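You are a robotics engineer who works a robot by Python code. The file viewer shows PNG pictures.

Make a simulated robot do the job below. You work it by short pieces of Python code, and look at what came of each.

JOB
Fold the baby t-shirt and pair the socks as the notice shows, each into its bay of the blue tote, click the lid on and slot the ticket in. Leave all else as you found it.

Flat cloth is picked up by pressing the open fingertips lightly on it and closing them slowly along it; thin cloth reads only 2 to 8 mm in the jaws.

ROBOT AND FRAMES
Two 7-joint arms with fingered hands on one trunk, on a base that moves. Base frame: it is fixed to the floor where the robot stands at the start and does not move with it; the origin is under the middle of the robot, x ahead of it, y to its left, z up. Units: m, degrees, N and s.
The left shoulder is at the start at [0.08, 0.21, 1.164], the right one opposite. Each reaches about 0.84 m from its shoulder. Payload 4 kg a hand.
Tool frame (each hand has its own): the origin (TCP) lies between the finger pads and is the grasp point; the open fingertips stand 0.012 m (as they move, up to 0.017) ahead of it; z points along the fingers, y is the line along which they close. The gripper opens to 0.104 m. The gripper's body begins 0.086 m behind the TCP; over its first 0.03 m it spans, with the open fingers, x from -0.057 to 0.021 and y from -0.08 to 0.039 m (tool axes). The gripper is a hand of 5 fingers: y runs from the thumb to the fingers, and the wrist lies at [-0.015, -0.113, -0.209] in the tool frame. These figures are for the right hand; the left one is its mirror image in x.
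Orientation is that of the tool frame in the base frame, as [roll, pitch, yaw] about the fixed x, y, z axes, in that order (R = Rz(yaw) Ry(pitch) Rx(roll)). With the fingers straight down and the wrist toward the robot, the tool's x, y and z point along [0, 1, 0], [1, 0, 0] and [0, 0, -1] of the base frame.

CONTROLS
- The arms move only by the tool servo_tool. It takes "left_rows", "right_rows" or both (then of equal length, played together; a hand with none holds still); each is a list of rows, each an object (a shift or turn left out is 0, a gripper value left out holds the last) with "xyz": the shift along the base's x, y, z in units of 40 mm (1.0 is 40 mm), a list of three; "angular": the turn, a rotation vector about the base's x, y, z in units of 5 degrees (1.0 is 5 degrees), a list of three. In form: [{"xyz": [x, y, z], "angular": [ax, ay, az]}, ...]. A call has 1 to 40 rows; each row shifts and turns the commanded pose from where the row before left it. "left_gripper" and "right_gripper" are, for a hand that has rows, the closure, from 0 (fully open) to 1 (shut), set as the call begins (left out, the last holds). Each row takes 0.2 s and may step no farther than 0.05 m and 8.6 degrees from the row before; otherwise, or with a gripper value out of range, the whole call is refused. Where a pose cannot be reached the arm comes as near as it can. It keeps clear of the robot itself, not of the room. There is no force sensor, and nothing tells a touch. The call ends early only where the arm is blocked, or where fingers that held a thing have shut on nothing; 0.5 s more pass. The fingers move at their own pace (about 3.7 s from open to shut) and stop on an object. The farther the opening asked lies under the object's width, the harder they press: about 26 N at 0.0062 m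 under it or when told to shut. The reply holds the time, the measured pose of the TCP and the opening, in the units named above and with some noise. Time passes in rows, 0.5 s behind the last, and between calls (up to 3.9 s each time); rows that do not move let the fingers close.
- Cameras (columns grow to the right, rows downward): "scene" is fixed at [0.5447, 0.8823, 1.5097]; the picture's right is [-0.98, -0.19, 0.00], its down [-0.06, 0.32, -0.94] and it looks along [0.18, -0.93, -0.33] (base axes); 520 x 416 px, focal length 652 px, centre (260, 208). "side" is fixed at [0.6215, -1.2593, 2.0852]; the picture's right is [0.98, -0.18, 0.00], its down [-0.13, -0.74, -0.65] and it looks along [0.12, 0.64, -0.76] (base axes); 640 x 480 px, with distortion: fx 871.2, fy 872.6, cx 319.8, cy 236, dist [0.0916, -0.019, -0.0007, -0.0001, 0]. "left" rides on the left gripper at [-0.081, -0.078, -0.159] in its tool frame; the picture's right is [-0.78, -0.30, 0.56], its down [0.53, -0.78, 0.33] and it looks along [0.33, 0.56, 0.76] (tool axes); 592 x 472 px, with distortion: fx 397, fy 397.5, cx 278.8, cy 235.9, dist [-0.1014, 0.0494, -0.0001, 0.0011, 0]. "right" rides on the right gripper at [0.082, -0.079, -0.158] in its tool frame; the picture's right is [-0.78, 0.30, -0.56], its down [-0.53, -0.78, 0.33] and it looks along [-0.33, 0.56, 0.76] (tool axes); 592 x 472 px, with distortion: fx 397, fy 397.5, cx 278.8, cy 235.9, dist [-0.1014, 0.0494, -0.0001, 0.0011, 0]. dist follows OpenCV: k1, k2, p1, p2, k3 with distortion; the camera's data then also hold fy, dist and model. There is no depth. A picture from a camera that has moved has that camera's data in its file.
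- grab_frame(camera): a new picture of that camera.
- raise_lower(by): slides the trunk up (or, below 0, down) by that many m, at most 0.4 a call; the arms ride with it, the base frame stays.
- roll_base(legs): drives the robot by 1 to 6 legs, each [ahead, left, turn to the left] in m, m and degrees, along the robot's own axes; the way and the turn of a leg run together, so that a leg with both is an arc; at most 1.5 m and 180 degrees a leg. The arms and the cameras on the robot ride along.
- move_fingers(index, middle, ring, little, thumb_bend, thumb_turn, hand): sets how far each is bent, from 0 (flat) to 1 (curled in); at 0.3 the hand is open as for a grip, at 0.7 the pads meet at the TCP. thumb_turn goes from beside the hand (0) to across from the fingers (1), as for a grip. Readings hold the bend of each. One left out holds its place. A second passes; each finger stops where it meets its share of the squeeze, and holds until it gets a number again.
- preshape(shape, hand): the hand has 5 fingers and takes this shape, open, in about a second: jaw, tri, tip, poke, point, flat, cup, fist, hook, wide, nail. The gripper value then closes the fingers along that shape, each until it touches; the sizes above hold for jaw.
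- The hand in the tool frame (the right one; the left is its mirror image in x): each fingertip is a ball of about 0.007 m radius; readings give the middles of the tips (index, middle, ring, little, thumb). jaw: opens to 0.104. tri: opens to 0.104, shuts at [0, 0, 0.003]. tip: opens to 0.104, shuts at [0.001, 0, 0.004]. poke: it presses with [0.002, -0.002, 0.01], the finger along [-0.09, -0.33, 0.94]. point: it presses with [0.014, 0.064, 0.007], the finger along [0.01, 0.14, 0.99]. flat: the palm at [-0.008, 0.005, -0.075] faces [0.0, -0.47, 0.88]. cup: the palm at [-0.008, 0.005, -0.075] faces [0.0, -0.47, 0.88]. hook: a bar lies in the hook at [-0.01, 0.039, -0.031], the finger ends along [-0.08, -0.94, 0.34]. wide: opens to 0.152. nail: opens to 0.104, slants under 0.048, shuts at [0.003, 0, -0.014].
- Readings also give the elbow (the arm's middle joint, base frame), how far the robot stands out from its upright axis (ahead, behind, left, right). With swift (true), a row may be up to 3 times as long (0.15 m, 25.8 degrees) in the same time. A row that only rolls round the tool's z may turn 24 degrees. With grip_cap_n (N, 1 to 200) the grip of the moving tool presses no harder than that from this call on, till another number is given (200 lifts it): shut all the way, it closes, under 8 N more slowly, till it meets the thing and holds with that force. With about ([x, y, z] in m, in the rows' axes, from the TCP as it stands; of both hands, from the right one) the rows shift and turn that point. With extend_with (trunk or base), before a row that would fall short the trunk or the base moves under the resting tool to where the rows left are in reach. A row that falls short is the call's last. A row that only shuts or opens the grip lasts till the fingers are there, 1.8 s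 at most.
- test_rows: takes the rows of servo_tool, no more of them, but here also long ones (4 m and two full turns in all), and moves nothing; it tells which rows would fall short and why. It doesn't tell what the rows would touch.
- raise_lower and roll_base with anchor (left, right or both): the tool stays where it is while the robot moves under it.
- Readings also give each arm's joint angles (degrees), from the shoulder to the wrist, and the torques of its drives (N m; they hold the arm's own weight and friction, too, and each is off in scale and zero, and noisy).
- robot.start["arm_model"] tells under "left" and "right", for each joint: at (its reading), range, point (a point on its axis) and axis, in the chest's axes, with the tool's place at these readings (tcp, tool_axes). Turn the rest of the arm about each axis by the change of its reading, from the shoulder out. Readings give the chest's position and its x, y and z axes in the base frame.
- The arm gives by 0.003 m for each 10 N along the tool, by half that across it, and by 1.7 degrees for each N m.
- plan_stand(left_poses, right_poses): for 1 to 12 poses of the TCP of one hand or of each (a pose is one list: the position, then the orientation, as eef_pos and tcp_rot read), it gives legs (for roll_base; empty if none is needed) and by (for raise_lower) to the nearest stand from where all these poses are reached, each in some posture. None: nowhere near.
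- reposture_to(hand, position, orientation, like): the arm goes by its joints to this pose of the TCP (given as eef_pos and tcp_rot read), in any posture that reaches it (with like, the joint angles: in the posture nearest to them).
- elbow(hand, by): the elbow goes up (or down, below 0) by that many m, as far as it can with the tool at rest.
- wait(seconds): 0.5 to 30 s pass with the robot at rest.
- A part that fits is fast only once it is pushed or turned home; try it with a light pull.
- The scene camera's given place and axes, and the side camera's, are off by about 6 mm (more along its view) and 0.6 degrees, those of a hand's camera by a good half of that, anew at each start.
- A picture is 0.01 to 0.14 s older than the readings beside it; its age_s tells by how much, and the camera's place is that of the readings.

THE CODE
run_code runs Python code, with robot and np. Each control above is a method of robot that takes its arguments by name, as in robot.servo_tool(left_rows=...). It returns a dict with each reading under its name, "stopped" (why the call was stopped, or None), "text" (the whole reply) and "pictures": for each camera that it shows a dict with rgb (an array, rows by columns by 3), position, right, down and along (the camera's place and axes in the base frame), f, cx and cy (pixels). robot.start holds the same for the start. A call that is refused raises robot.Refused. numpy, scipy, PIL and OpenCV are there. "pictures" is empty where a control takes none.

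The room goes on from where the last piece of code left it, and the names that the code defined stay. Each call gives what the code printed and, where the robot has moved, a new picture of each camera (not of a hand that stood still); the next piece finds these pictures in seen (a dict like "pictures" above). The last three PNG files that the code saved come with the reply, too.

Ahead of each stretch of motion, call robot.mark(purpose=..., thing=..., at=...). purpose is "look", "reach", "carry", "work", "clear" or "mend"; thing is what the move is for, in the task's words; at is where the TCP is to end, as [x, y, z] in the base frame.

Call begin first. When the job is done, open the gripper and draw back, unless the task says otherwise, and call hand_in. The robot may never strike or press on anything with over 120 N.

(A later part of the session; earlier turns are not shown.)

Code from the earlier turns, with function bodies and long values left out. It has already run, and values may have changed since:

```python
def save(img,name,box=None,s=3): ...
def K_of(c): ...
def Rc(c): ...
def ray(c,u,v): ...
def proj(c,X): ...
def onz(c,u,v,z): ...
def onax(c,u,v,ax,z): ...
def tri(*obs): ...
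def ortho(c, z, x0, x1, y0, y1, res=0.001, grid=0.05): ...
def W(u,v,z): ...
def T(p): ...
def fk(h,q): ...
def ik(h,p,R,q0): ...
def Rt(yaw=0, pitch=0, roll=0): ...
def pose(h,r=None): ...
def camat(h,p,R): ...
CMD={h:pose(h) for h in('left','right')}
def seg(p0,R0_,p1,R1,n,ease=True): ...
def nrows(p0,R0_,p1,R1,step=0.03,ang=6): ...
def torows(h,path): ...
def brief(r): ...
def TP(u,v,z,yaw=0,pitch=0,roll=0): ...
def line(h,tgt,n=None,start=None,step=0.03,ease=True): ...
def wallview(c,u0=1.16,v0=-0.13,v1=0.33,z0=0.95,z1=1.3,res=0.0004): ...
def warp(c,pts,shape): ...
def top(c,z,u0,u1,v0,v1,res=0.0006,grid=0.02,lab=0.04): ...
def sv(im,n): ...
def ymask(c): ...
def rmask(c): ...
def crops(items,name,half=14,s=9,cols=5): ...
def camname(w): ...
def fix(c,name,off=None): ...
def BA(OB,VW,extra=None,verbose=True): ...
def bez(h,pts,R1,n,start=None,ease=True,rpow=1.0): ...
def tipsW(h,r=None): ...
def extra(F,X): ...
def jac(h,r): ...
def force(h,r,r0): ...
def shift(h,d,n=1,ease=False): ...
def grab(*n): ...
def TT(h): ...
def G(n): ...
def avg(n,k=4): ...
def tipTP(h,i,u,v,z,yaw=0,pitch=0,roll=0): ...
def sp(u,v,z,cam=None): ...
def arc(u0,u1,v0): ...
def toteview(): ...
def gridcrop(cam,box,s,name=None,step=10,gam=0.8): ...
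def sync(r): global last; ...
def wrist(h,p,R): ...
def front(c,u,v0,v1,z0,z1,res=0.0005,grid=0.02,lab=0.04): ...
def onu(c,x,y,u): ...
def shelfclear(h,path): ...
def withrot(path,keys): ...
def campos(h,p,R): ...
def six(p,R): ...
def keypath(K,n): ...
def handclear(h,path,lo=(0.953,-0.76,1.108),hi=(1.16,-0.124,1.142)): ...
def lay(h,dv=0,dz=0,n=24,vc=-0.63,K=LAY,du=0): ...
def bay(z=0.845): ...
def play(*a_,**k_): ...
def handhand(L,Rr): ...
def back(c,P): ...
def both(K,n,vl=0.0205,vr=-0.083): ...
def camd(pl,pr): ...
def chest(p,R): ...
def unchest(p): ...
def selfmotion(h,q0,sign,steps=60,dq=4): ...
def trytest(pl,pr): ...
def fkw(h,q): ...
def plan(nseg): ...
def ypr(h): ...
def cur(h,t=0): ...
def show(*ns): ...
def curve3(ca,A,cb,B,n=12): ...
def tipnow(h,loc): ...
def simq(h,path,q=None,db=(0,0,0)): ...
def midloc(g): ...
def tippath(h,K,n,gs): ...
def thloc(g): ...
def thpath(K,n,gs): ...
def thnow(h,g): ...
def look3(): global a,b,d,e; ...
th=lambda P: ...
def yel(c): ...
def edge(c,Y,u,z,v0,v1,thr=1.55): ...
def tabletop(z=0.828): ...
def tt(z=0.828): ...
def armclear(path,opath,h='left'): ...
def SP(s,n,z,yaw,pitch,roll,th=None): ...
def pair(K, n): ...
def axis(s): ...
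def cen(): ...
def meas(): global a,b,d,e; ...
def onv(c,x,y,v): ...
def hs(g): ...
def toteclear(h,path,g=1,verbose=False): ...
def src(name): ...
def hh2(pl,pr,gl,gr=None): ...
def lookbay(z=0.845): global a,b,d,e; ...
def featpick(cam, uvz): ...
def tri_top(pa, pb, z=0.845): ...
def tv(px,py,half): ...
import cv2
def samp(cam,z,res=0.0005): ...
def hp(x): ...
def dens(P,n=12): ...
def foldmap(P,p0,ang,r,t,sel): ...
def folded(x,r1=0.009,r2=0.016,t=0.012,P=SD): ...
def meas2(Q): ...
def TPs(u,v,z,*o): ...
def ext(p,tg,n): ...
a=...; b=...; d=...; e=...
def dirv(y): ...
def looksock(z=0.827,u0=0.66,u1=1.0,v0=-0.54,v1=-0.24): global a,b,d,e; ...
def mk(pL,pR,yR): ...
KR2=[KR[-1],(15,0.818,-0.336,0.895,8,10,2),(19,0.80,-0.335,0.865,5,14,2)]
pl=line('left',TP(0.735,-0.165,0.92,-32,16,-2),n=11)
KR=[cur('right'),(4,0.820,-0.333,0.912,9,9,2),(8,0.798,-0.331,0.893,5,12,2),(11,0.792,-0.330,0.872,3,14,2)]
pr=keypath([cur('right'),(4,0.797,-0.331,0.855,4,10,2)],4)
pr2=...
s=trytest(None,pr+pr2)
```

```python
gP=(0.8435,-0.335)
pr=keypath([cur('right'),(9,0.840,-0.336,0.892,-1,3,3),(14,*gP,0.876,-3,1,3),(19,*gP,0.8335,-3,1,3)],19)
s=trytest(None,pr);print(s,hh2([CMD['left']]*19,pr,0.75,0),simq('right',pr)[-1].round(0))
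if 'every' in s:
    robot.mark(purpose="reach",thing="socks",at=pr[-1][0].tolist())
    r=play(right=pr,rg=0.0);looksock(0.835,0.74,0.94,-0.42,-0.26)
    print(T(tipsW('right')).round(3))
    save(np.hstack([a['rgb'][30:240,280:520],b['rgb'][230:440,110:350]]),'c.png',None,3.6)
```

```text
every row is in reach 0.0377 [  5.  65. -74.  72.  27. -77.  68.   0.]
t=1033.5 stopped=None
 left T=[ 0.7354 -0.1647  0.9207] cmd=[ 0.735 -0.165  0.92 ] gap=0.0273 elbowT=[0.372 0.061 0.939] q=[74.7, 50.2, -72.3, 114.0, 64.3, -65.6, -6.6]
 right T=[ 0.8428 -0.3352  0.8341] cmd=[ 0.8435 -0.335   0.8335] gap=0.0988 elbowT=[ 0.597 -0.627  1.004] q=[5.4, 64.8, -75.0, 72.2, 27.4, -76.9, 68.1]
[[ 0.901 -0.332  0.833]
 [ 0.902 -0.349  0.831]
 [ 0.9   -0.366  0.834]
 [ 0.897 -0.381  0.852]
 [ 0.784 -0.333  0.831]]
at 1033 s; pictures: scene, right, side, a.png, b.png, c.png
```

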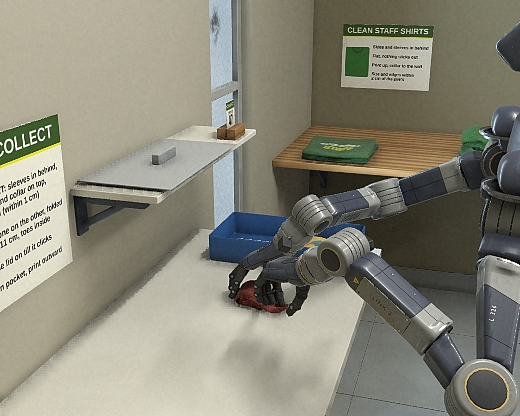

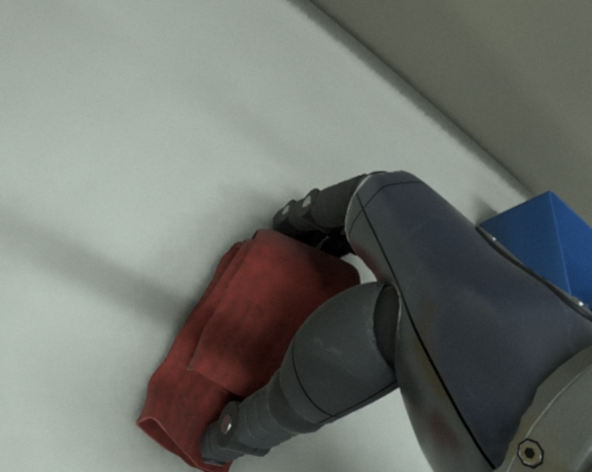

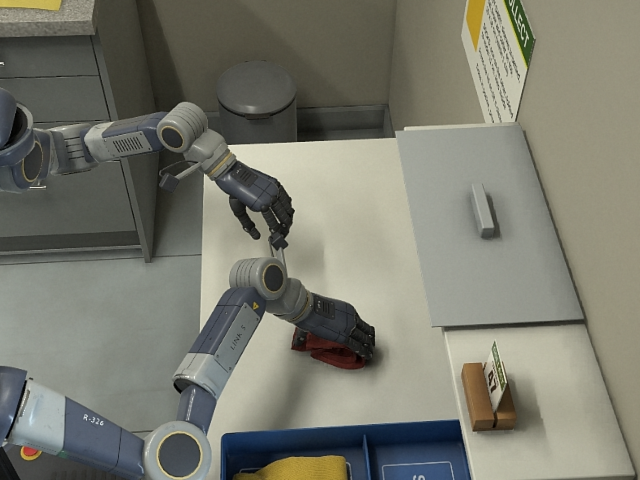

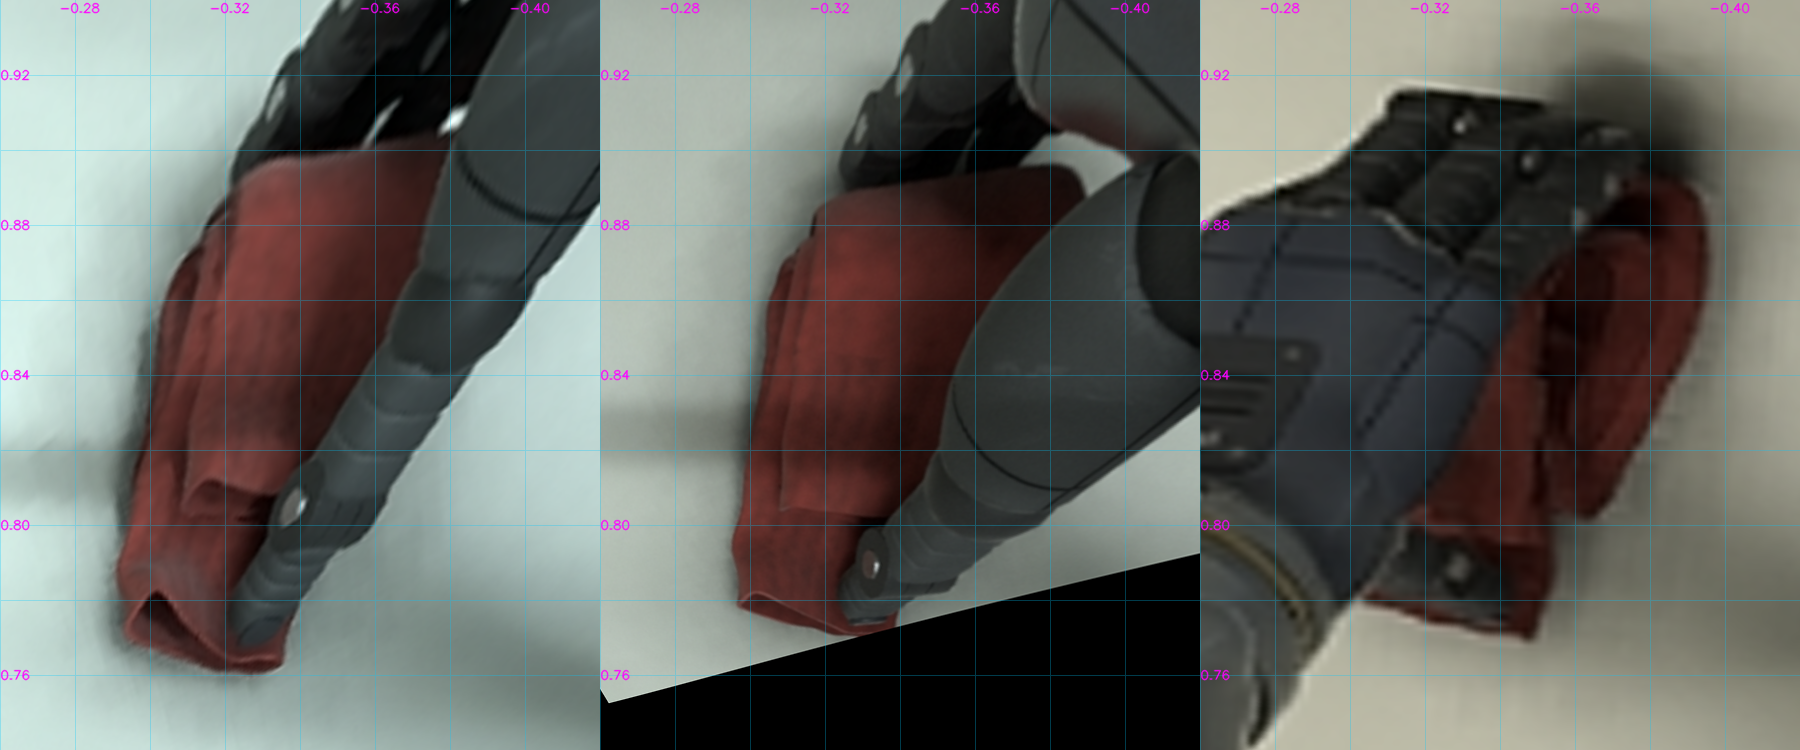

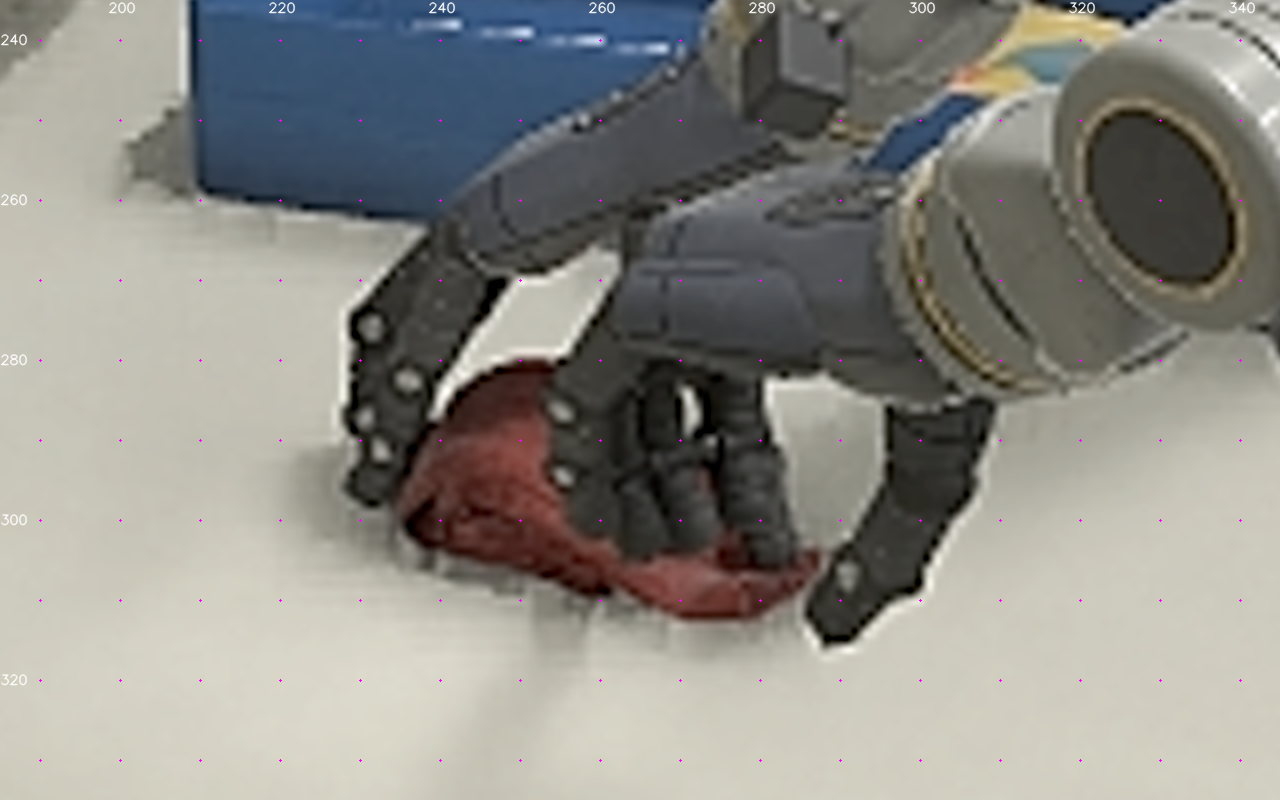

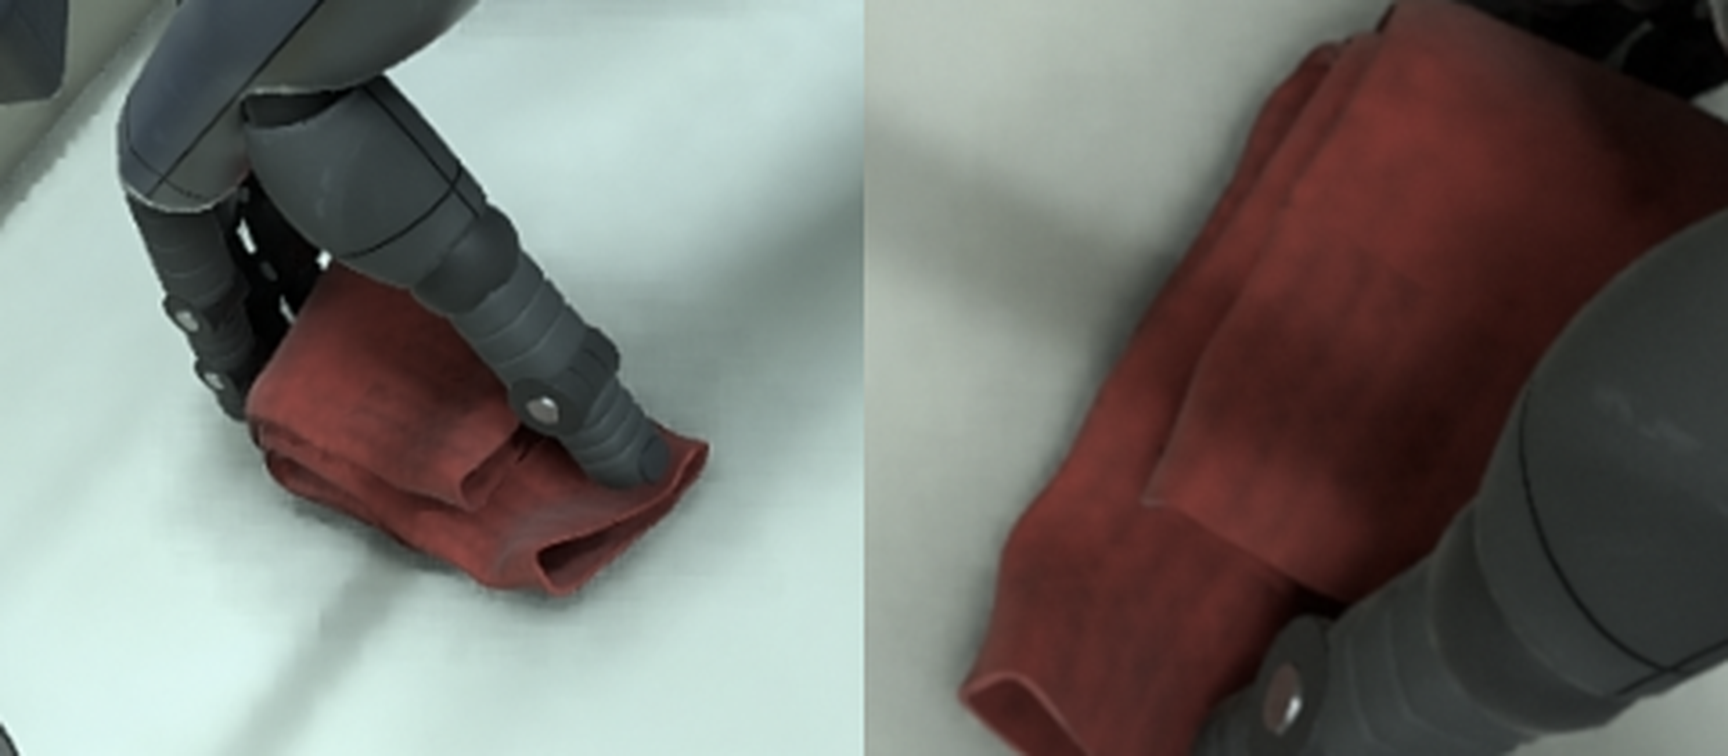

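```python
pr=keypath([cur('right'),(2,0.8435,-0.3345,0.8325,-4,1,3),(11,0.845,-0.333,0.834,-7,1,3),(12,0.845,-0.333,0.834,-7,1,3)],12)
r=play(right=pr,rg=0.55);looksock(0.835,0.74,0.94,-0.42,-0.26)
print(T(tipsW('right')).round(3))
save(np.hstack([a['rgb'][30:240,280:520],b['rgb'][230:440,110:350]]),'c.png',None,3.6)
```

```text
t=1036.0 stopped=None
 left T=[ 0.7354 -0.1646  0.9205] cmd=[ 0.735 -0.165  0.92 ] gap=0.0273 elbowT=[0.372 0.061 0.939] q=[74.7, 50.2, -72.4, 114.0, 64.3, -65.6, -6.6]
 right T=[ 0.8443 -0.3329  0.8352] cmd=[ 0.845 -0.333  0.834] gap=0.0232 elbowT=[ 0.6   -0.617  1.005] q=[3.2, 65.2, -74.0, 70.4, 26.3, -79.6, 72.0]
[[ 0.864 -0.329  0.831]
 [ 0.862 -0.347  0.831]
 [ 0.856 -0.362  0.833]
 [ 0.856 -0.377  0.846]
 [ 0.826 -0.33   0.832]]
at 1036 s; pictures: scene, right, side, a.png, b.png, c.png
```

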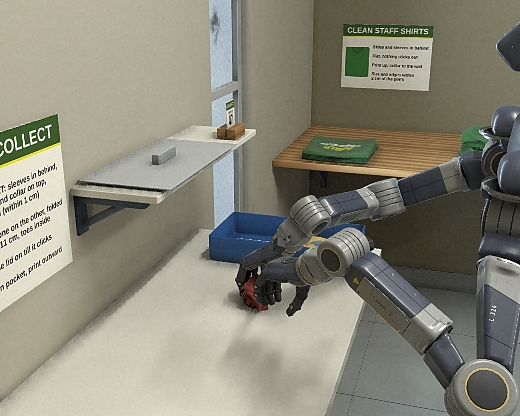

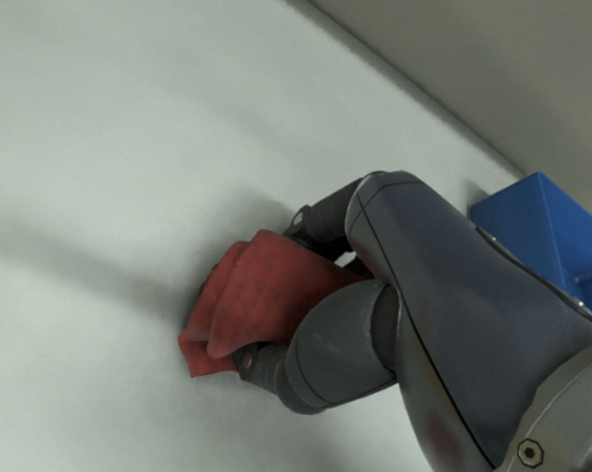

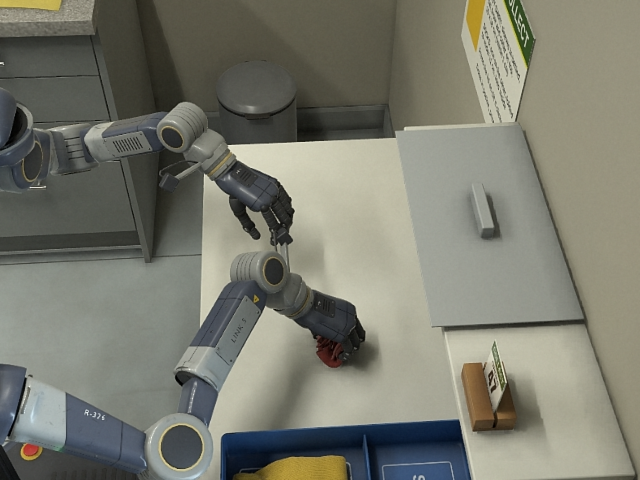

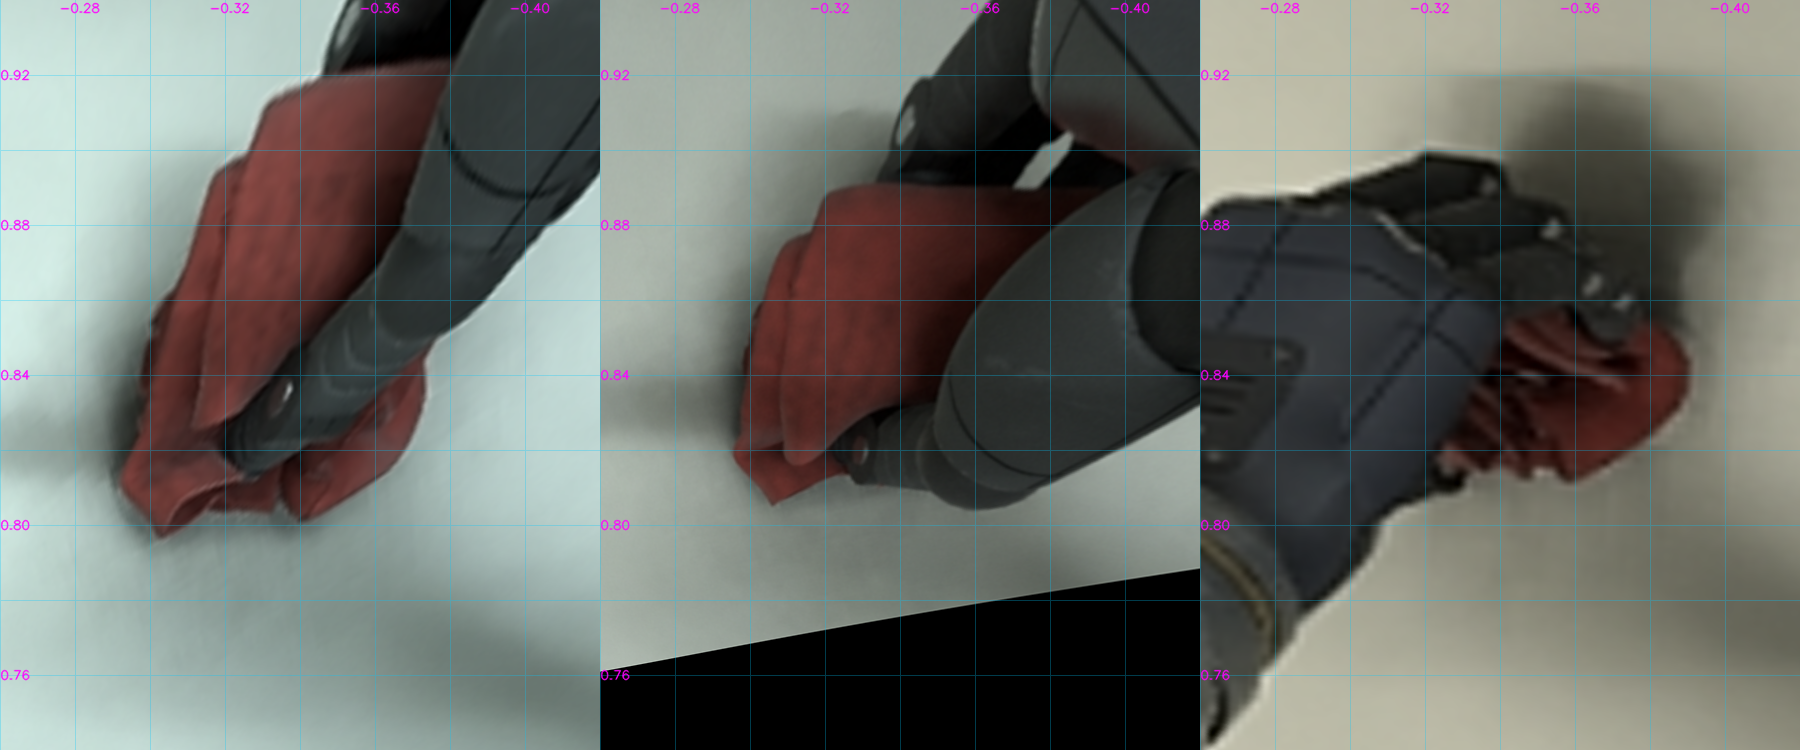

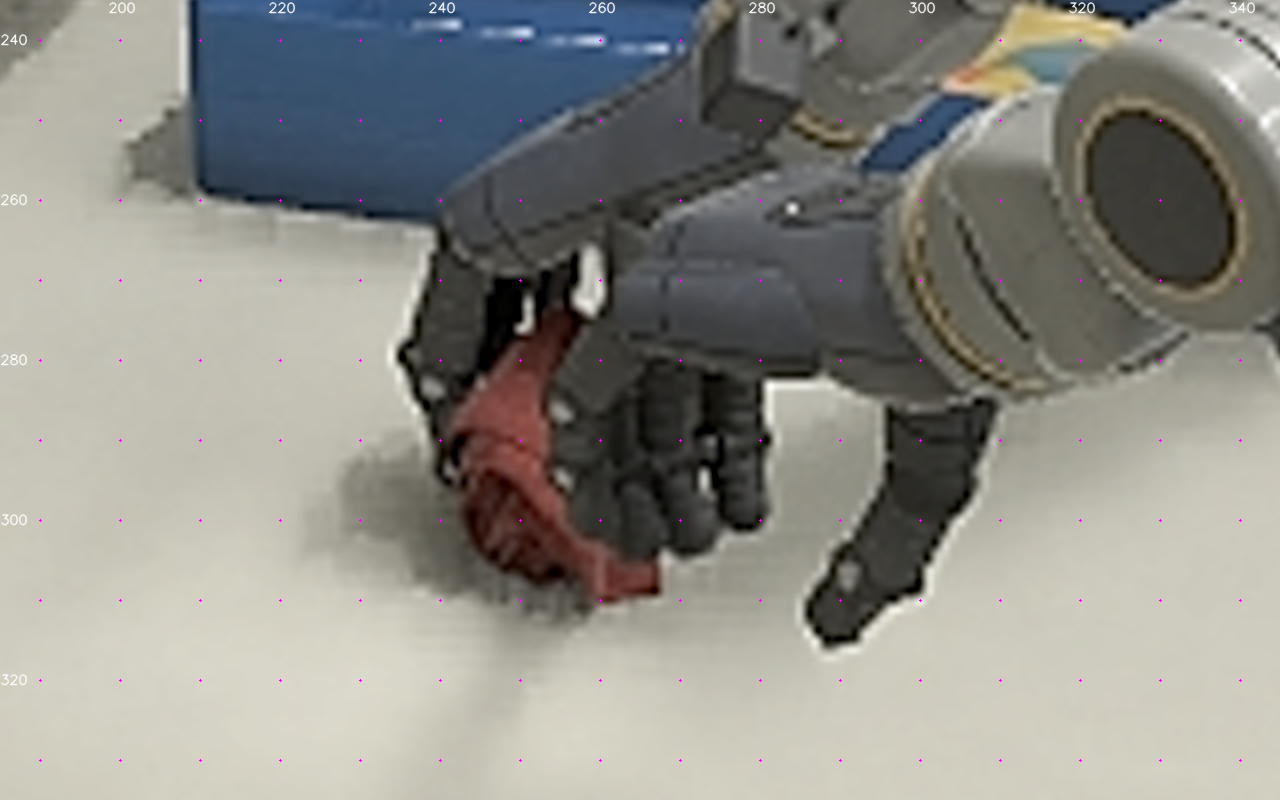

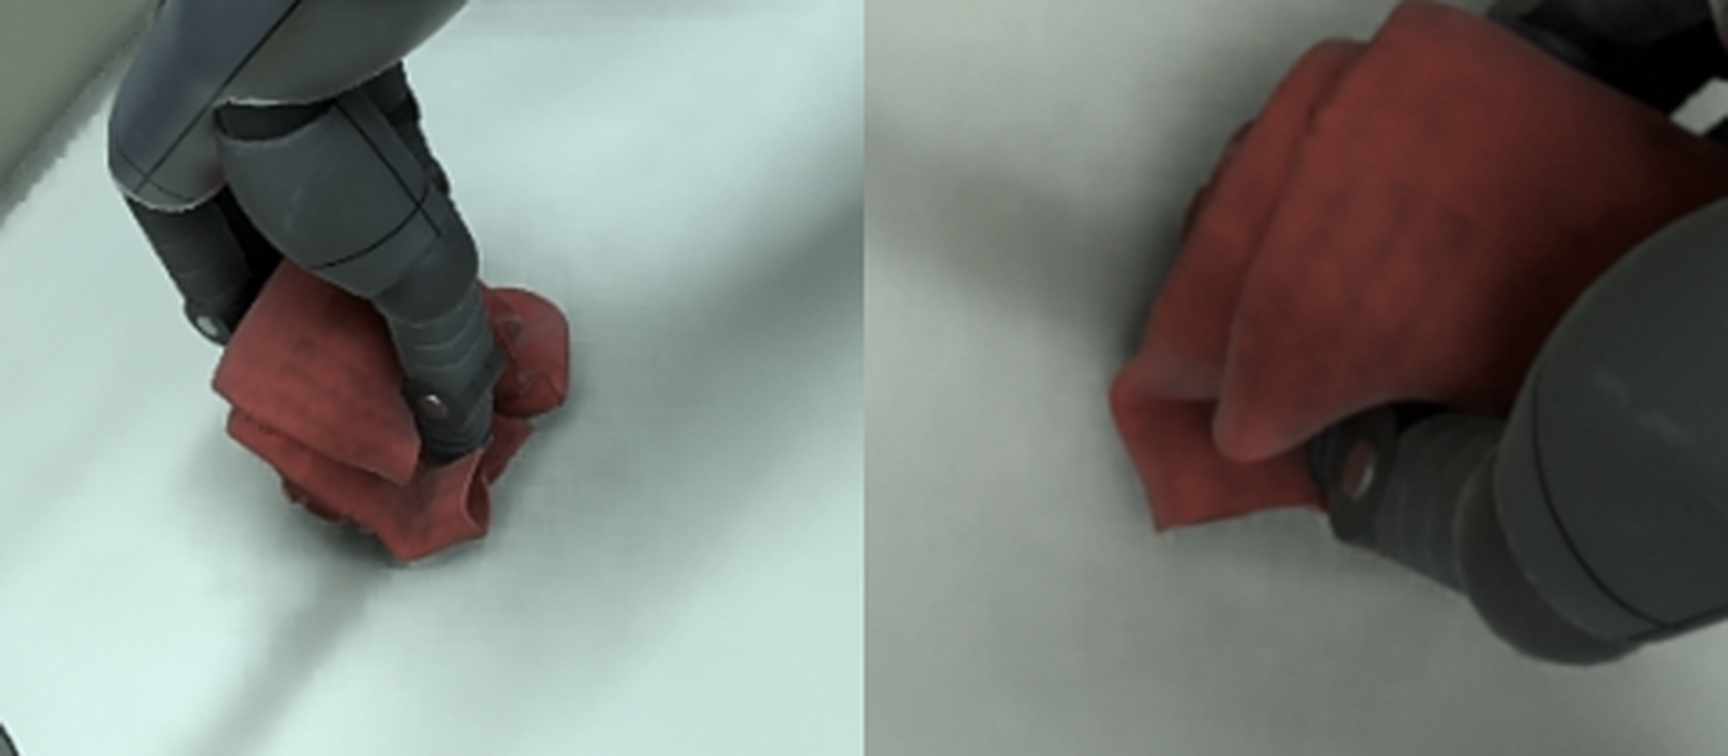

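```python
KR=[cur('right'),(3,0.845,-0.340,0.880,-6,3,3),(7,0.855,-0.43,0.932,-3,8,2),(12,0.90,-0.575,0.940,2,8,1),(15,0.932,-0.615,0.915,2,5,1),(20,0.937,-0.619,0.855,1,2,1)]
pr=keypath(KR,20)
s=trytest(None,pr);print(s,handclear('right',pr),toteclear('right',pr,0.78,True),simq('right',pr)[[6,12,19]].round(0))
def lookbay2(z=0.84):
    global a,b,d,e
    a,b,d,e=avg('left',3),avg('right',5),avg('side',8),avg('scene',8)
    sv(top(b,z,0.85,1.05,-0.735,-0.52,res=0.0003),'a.png')
    sv(np.hstack([gridcrop(d,(350,410,480,480),6),gridcrop(e,(205,195,310,265),6)]),'b.png')
if 'every' in s and handclear('right',pr)>0.01 and toteclear('right',pr,0.78)>0.004:
    robot.mark(purpose="carry",thing="socks",at=W(0.937,-0.619,0.84).tolist())
    r=play(right=pr[:3],quiet=True)
    c=avg('left',2);save(c['rgb'],'c.png',(280,0,540,240),3.5)
    print(r['right_finger_gap'])
```

```text
every row is in reach 0.039 (np.float64(0.0137), 19, 4, (np.float64(0.0), np.float64(-0.036), np.float64(-0.025))) [[ 21.  71. -71.  88.  30. -83.  61.   0.]
 [ 40.  71. -67.  78.  45. -68.  30.   0.]
 [ 36.  68. -68.  62.  47. -60.  22.   0.]]
0.0227
at 1037 s; pictures: scene, right, side, c.png
```

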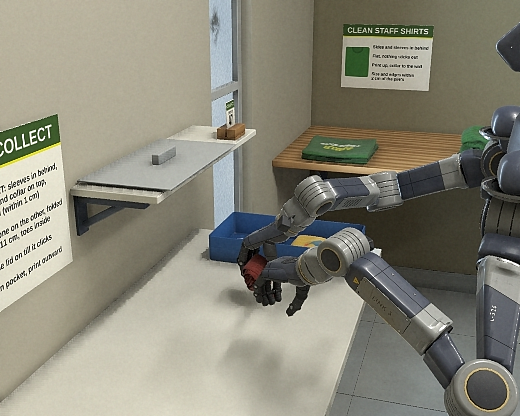

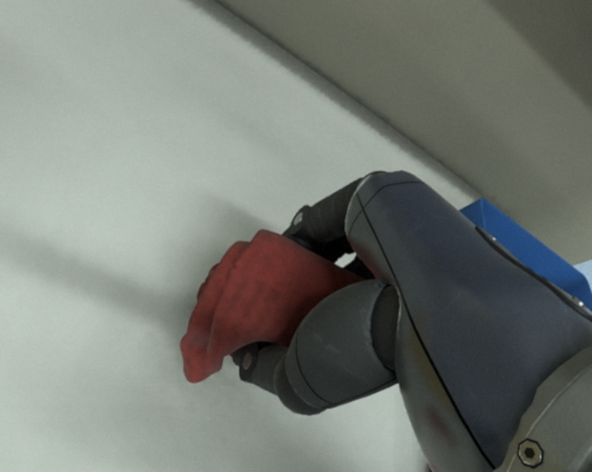

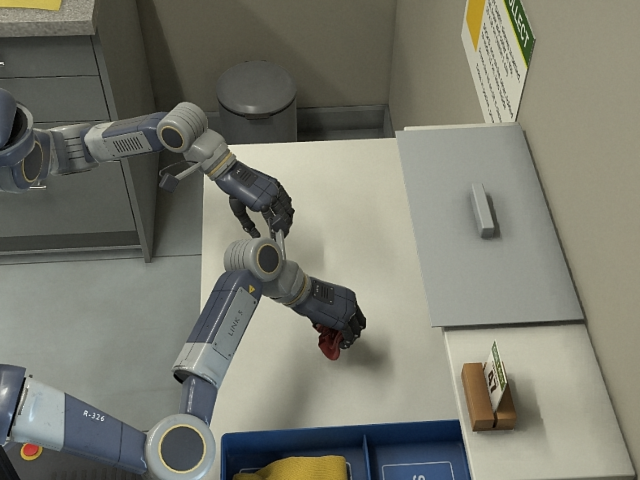

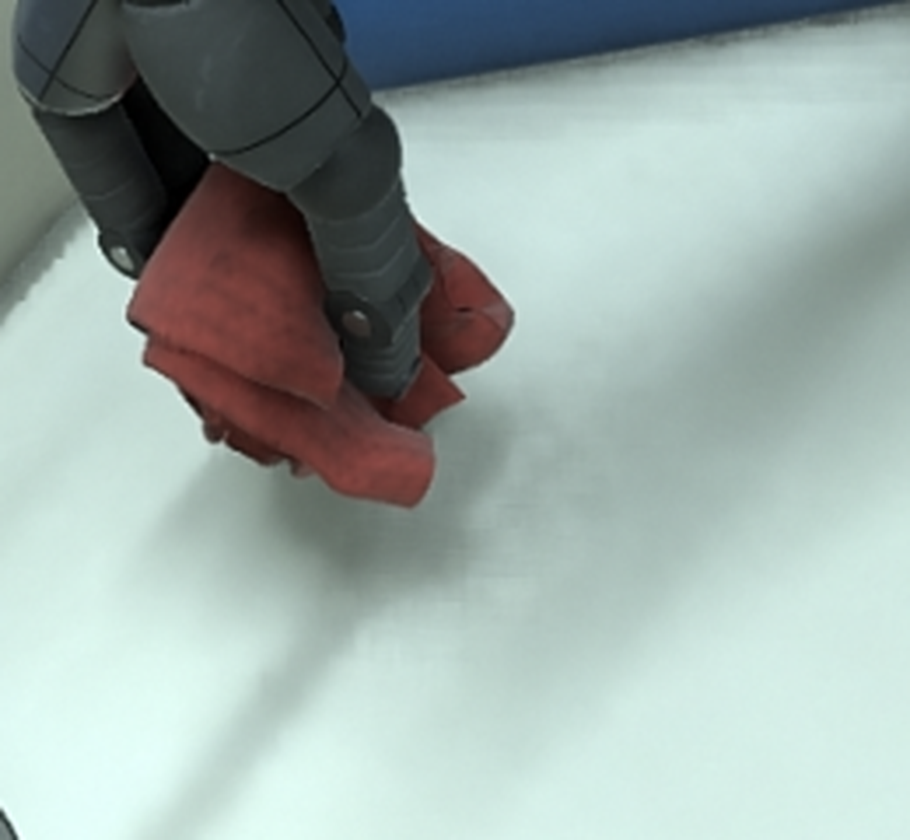

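```python
KR=[cur('right'),(4,0.857,-0.43,0.932,-3,8,2),(9,0.905,-0.575,0.940,2,8,1),(12,0.945,-0.614,0.912,2,4,1),(16,0.960,-0.619,0.858,1,1,1),(18,0.952,-0.619,0.846,1,1,1),(21,0.938,-0.619,0.842,1,1,1)]
pr=keypath(KR,21)
s=trytest(None,pr);print(s,handclear('right',pr),toteclear('right',pr,0.78,True))
if 'every' in s and handclear('right',pr)>0.01 and toteclear('right',pr,0.78)>0.004:
    r=play(right=pr);lookbay2()
```

```text
every row is in reach 0.028 (np.float64(0.0112), 20, 4, (np.float64(0.0), np.float64(-0.036), np.float64(-0.025)))
t=1041.6 stopped=None
 left T=[ 0.7353 -0.1654  0.9207] cmd=[ 0.735 -0.165  0.92 ] gap=0.0273 elbowT=[0.372 0.061 0.939] q=[74.7, 50.2, -72.3, 114.0, 64.4, -65.6, -6.6]
 right T=[ 0.9373 -0.6203  0.8431] cmd=[ 0.938 -0.619  0.842] gap=0.0227 elbowT=[ 0.543 -0.756  1.012] q=[35.4, 67.0, -68.8, 60.7, 47.3, -59.3, 21.7]
at 1042 s; pictures: scene, right, side, a.png, b.png
```

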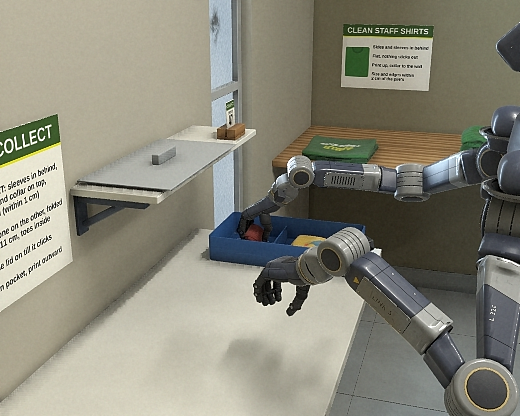

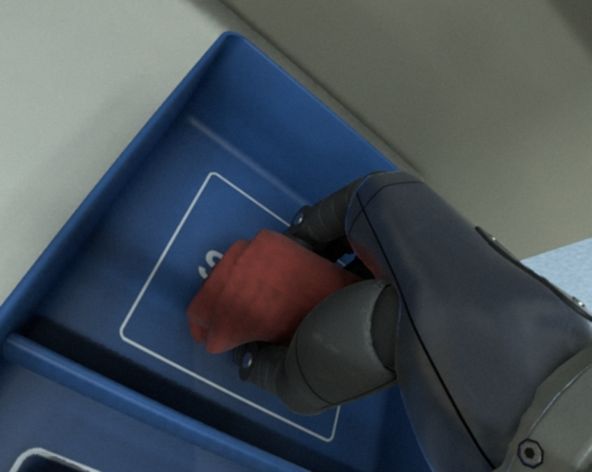

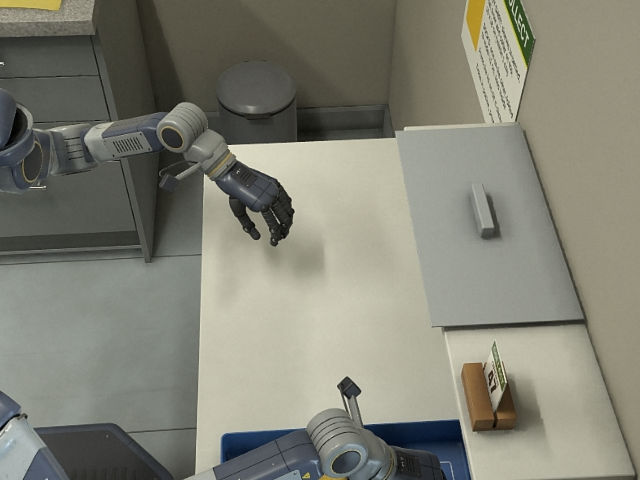

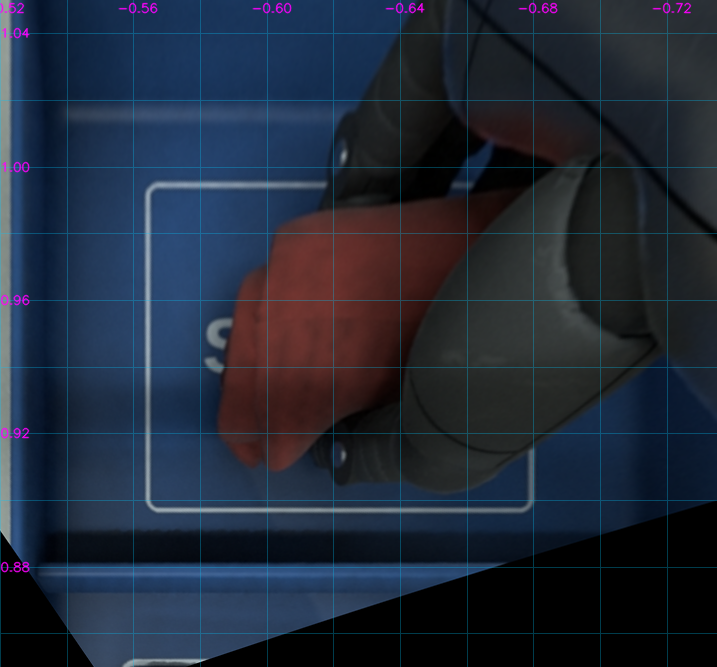

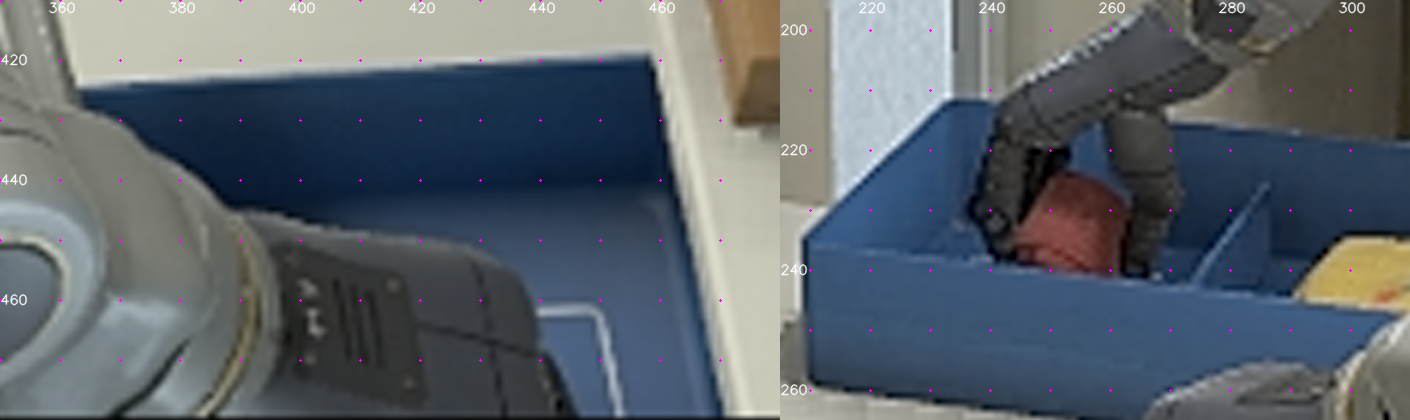

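```python
gs=np.maximum(0.3,0.78-0.054*np.arange(1,17))
KR=[cur('right'),(9,0.955,-0.619,0.843,1,1,1),(12,0.954,-0.619,0.872,1,2,1),(16,0.945,-0.619,0.925,3,6,1)]
pr=keypath(KR,16)
s=trytest(None,pr);print(s,handclear('right',pr),toteclear('right',pr,gs,True))
if 'every' in s and handclear('right',pr)>0.01 and toteclear('right',pr,gs)>0.003:
    robot.mark(purpose="clear",thing="socks",at=pr[-1][0].tolist())
    r=play(right=pr,rg=0.3);lookbay2()
```

```text
every row is in reach 0.024 (np.float64(0.0033), 8, 4, (np.float64(0.0), np.float64(-0.061), np.float64(-0.025)))
t=1045.3 stopped=None
 left T=[ 0.7354 -0.1654  0.9207] cmd=[ 0.735 -0.165  0.92 ] gap=0.0273 elbowT=[0.372 0.061 0.939] q=[74.6, 50.3, -72.2, 114.0, 64.5, -65.7, -6.5]
 right T=[ 0.9438 -0.6207  0.9263] cmd=[ 0.945 -0.619  0.925] gap=0.0745 elbowT=[ 0.546 -0.768  1.04 ] q=[37.2, 73.1, -64.8, 65.9, 50.5, -63.6, 20.1]
at 1046 s; pictures: scene, right, side, a.png, b.png
```

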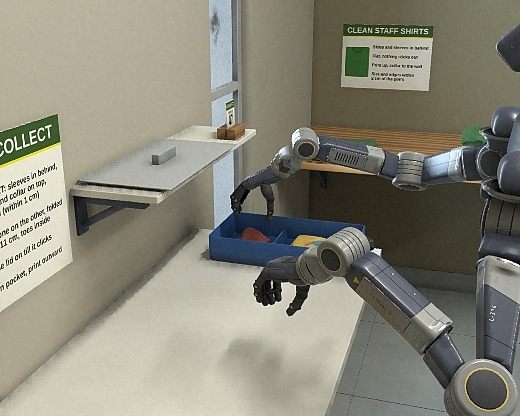

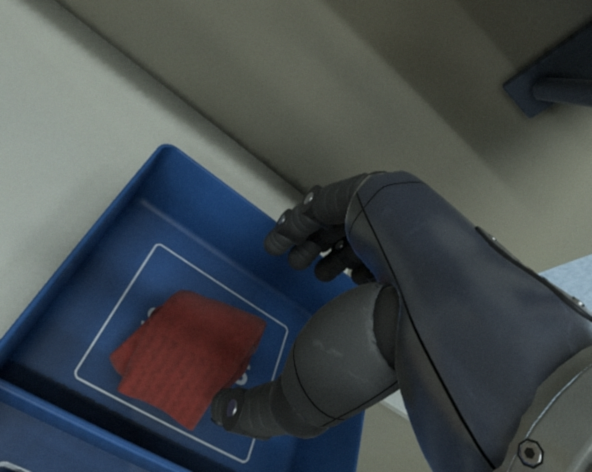

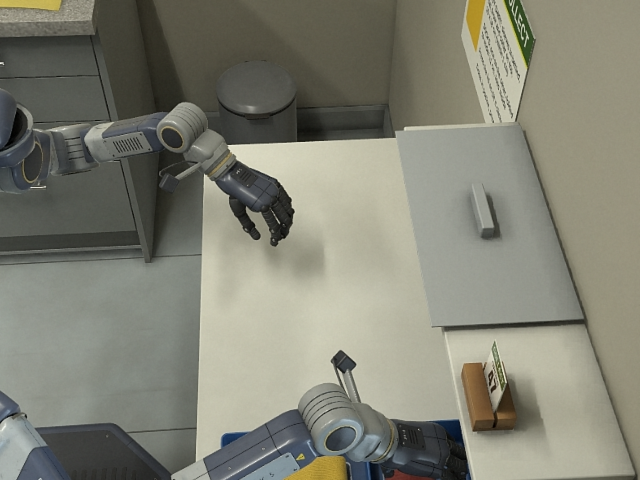

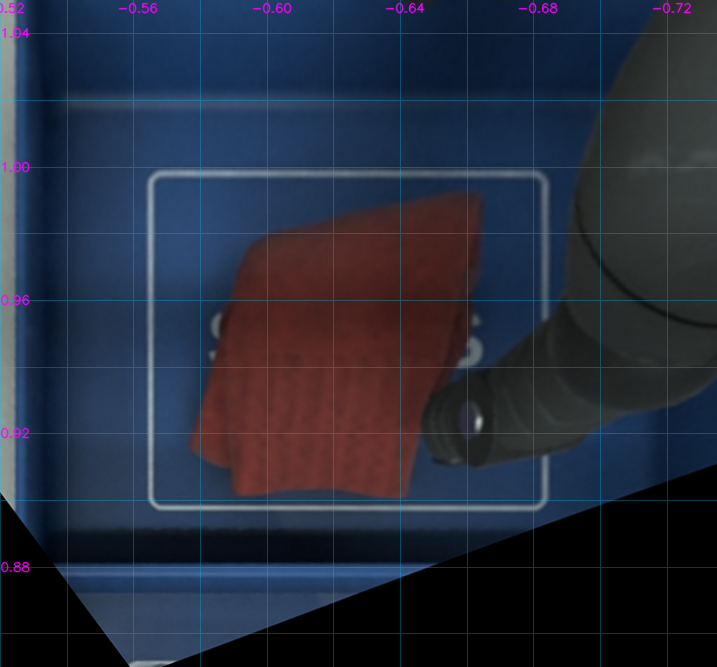

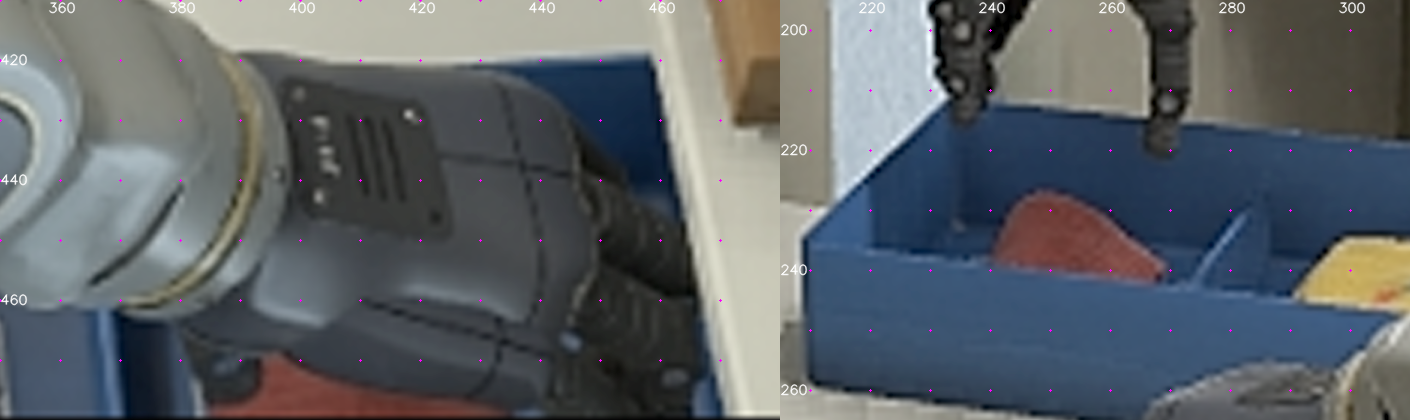

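```python
import linecache,re
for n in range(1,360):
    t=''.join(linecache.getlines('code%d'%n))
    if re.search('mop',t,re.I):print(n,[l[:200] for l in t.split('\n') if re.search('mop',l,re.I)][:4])
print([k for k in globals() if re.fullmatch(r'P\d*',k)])
d=avg('side',16);e=avg('scene',16)
P11=dict(right=b,side=d,scene=e)
gridcrop(d,(455,170,515,250),12,'a.png',step=5)
gridcrop(e,(140,135,190,175),18,'b.png',step=5)
print(onv(e,249,227,-0.655).round(3))
m=robot.start['arm_model']['right'];print([(j['range']) for j in m['joints']] if 'joints' in m else m)
```

```text
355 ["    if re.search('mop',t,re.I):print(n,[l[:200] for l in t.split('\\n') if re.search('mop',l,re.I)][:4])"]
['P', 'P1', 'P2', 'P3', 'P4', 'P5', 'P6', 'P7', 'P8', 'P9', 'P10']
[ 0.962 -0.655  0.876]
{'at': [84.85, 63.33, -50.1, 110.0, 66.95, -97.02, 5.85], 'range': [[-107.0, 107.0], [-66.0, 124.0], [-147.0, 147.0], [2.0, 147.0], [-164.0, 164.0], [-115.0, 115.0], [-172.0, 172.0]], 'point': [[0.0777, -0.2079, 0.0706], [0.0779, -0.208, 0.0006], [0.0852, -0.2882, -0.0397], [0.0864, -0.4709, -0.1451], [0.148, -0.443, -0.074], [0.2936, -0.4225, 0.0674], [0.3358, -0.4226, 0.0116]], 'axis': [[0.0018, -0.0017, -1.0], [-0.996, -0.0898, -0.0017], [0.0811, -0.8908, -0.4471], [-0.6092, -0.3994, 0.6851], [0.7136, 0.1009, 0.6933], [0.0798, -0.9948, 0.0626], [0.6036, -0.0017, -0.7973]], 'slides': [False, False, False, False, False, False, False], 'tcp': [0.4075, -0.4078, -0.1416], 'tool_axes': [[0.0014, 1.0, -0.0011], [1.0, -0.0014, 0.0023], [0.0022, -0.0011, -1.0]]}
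at 1046 s; pictures: a.png, b.png
```

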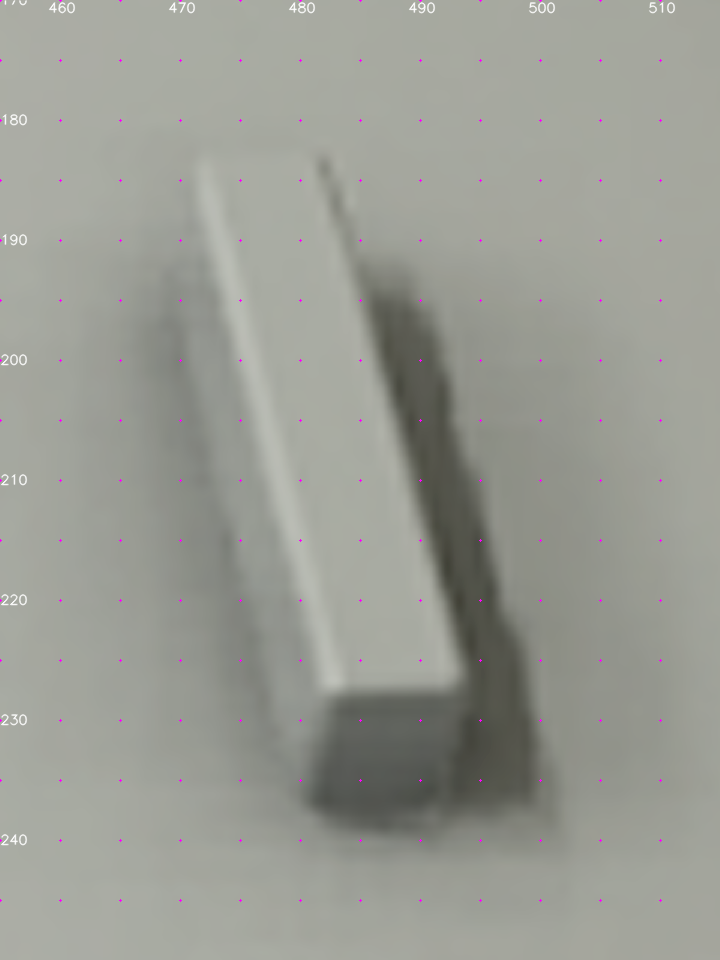

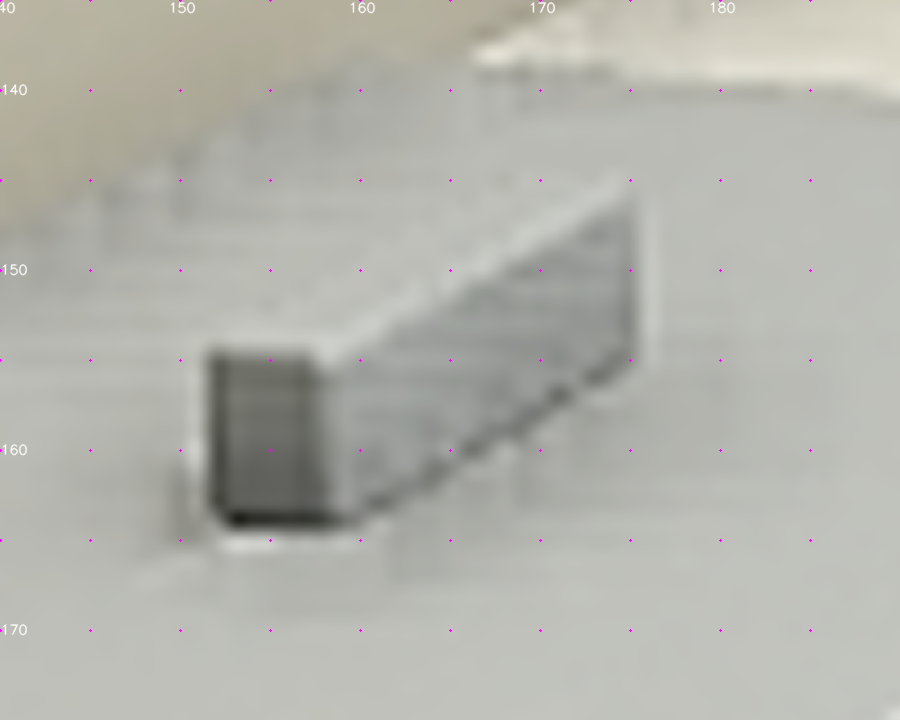

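```python
for k,(p,q) in {'top L near':((471.5,183),(158,155.3)),'top L far':((482,182.5),(151.3,154.3)),'top R near':((482,227.7),(175.3,145.5)),'bot R near':((480,237.5),(175.5,155.3))}.items():
    X,res=tri((d,*p),(e,*q));print(k,T(X).round(4),np.round(res,4))
print(T(onz(d,493.7,227,1.162)).round(4))
for k,p in {'NL':(395,131.5),'FL':(518.5,123.5),'NR':(430.5,326.5),'FR':(585,320)}.items():print(k,T(onz(d,*p,1.1395)).round(4))
ims=[]
for nm in ['P','P1','P2','P3','P4','P5','P6','P7']:
    D=globals()[nm]
    if isinstance(D,dict):
        for h in('left','right'):
            if h in D:
                im=cv2.resize(np.asarray(D[h]['rgb']).astype('u1'),(355,283));cv2.putText(im,nm+h,(5,15),0,0.6,(255,255,0),2);ims.append(im)
    else:print(nm,type(D))
while len(ims)%4:ims.append(ims[0]*0)
sv(np.vstack([np.hstack(ims[i:i+4]) for i in range(0,len(ims),4)]),'a.png')
```

```text
top L near [ 1.0468 -0.2918  1.162 ] [0.0002 0.0002]
top L far [ 1.0624 -0.2923  1.1627] [0.0005 0.0005]
top R near [ 1.0458 -0.3805  1.1626] [0.0006 0.0006]
bot R near [ 1.0461 -0.3796  1.1402] [0.0004 0.0004]
[ 1.062  -0.3802  1.162 ]
NL [ 0.9522 -0.148   1.1395]
FL [ 1.1529 -0.1425  1.1395]
NR [ 0.9517 -0.5287  1.1395]
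FR [ 1.1562 -0.5305  1.1395]
P <class 'tuple'>
at 1046 s; pictures: a.png
```

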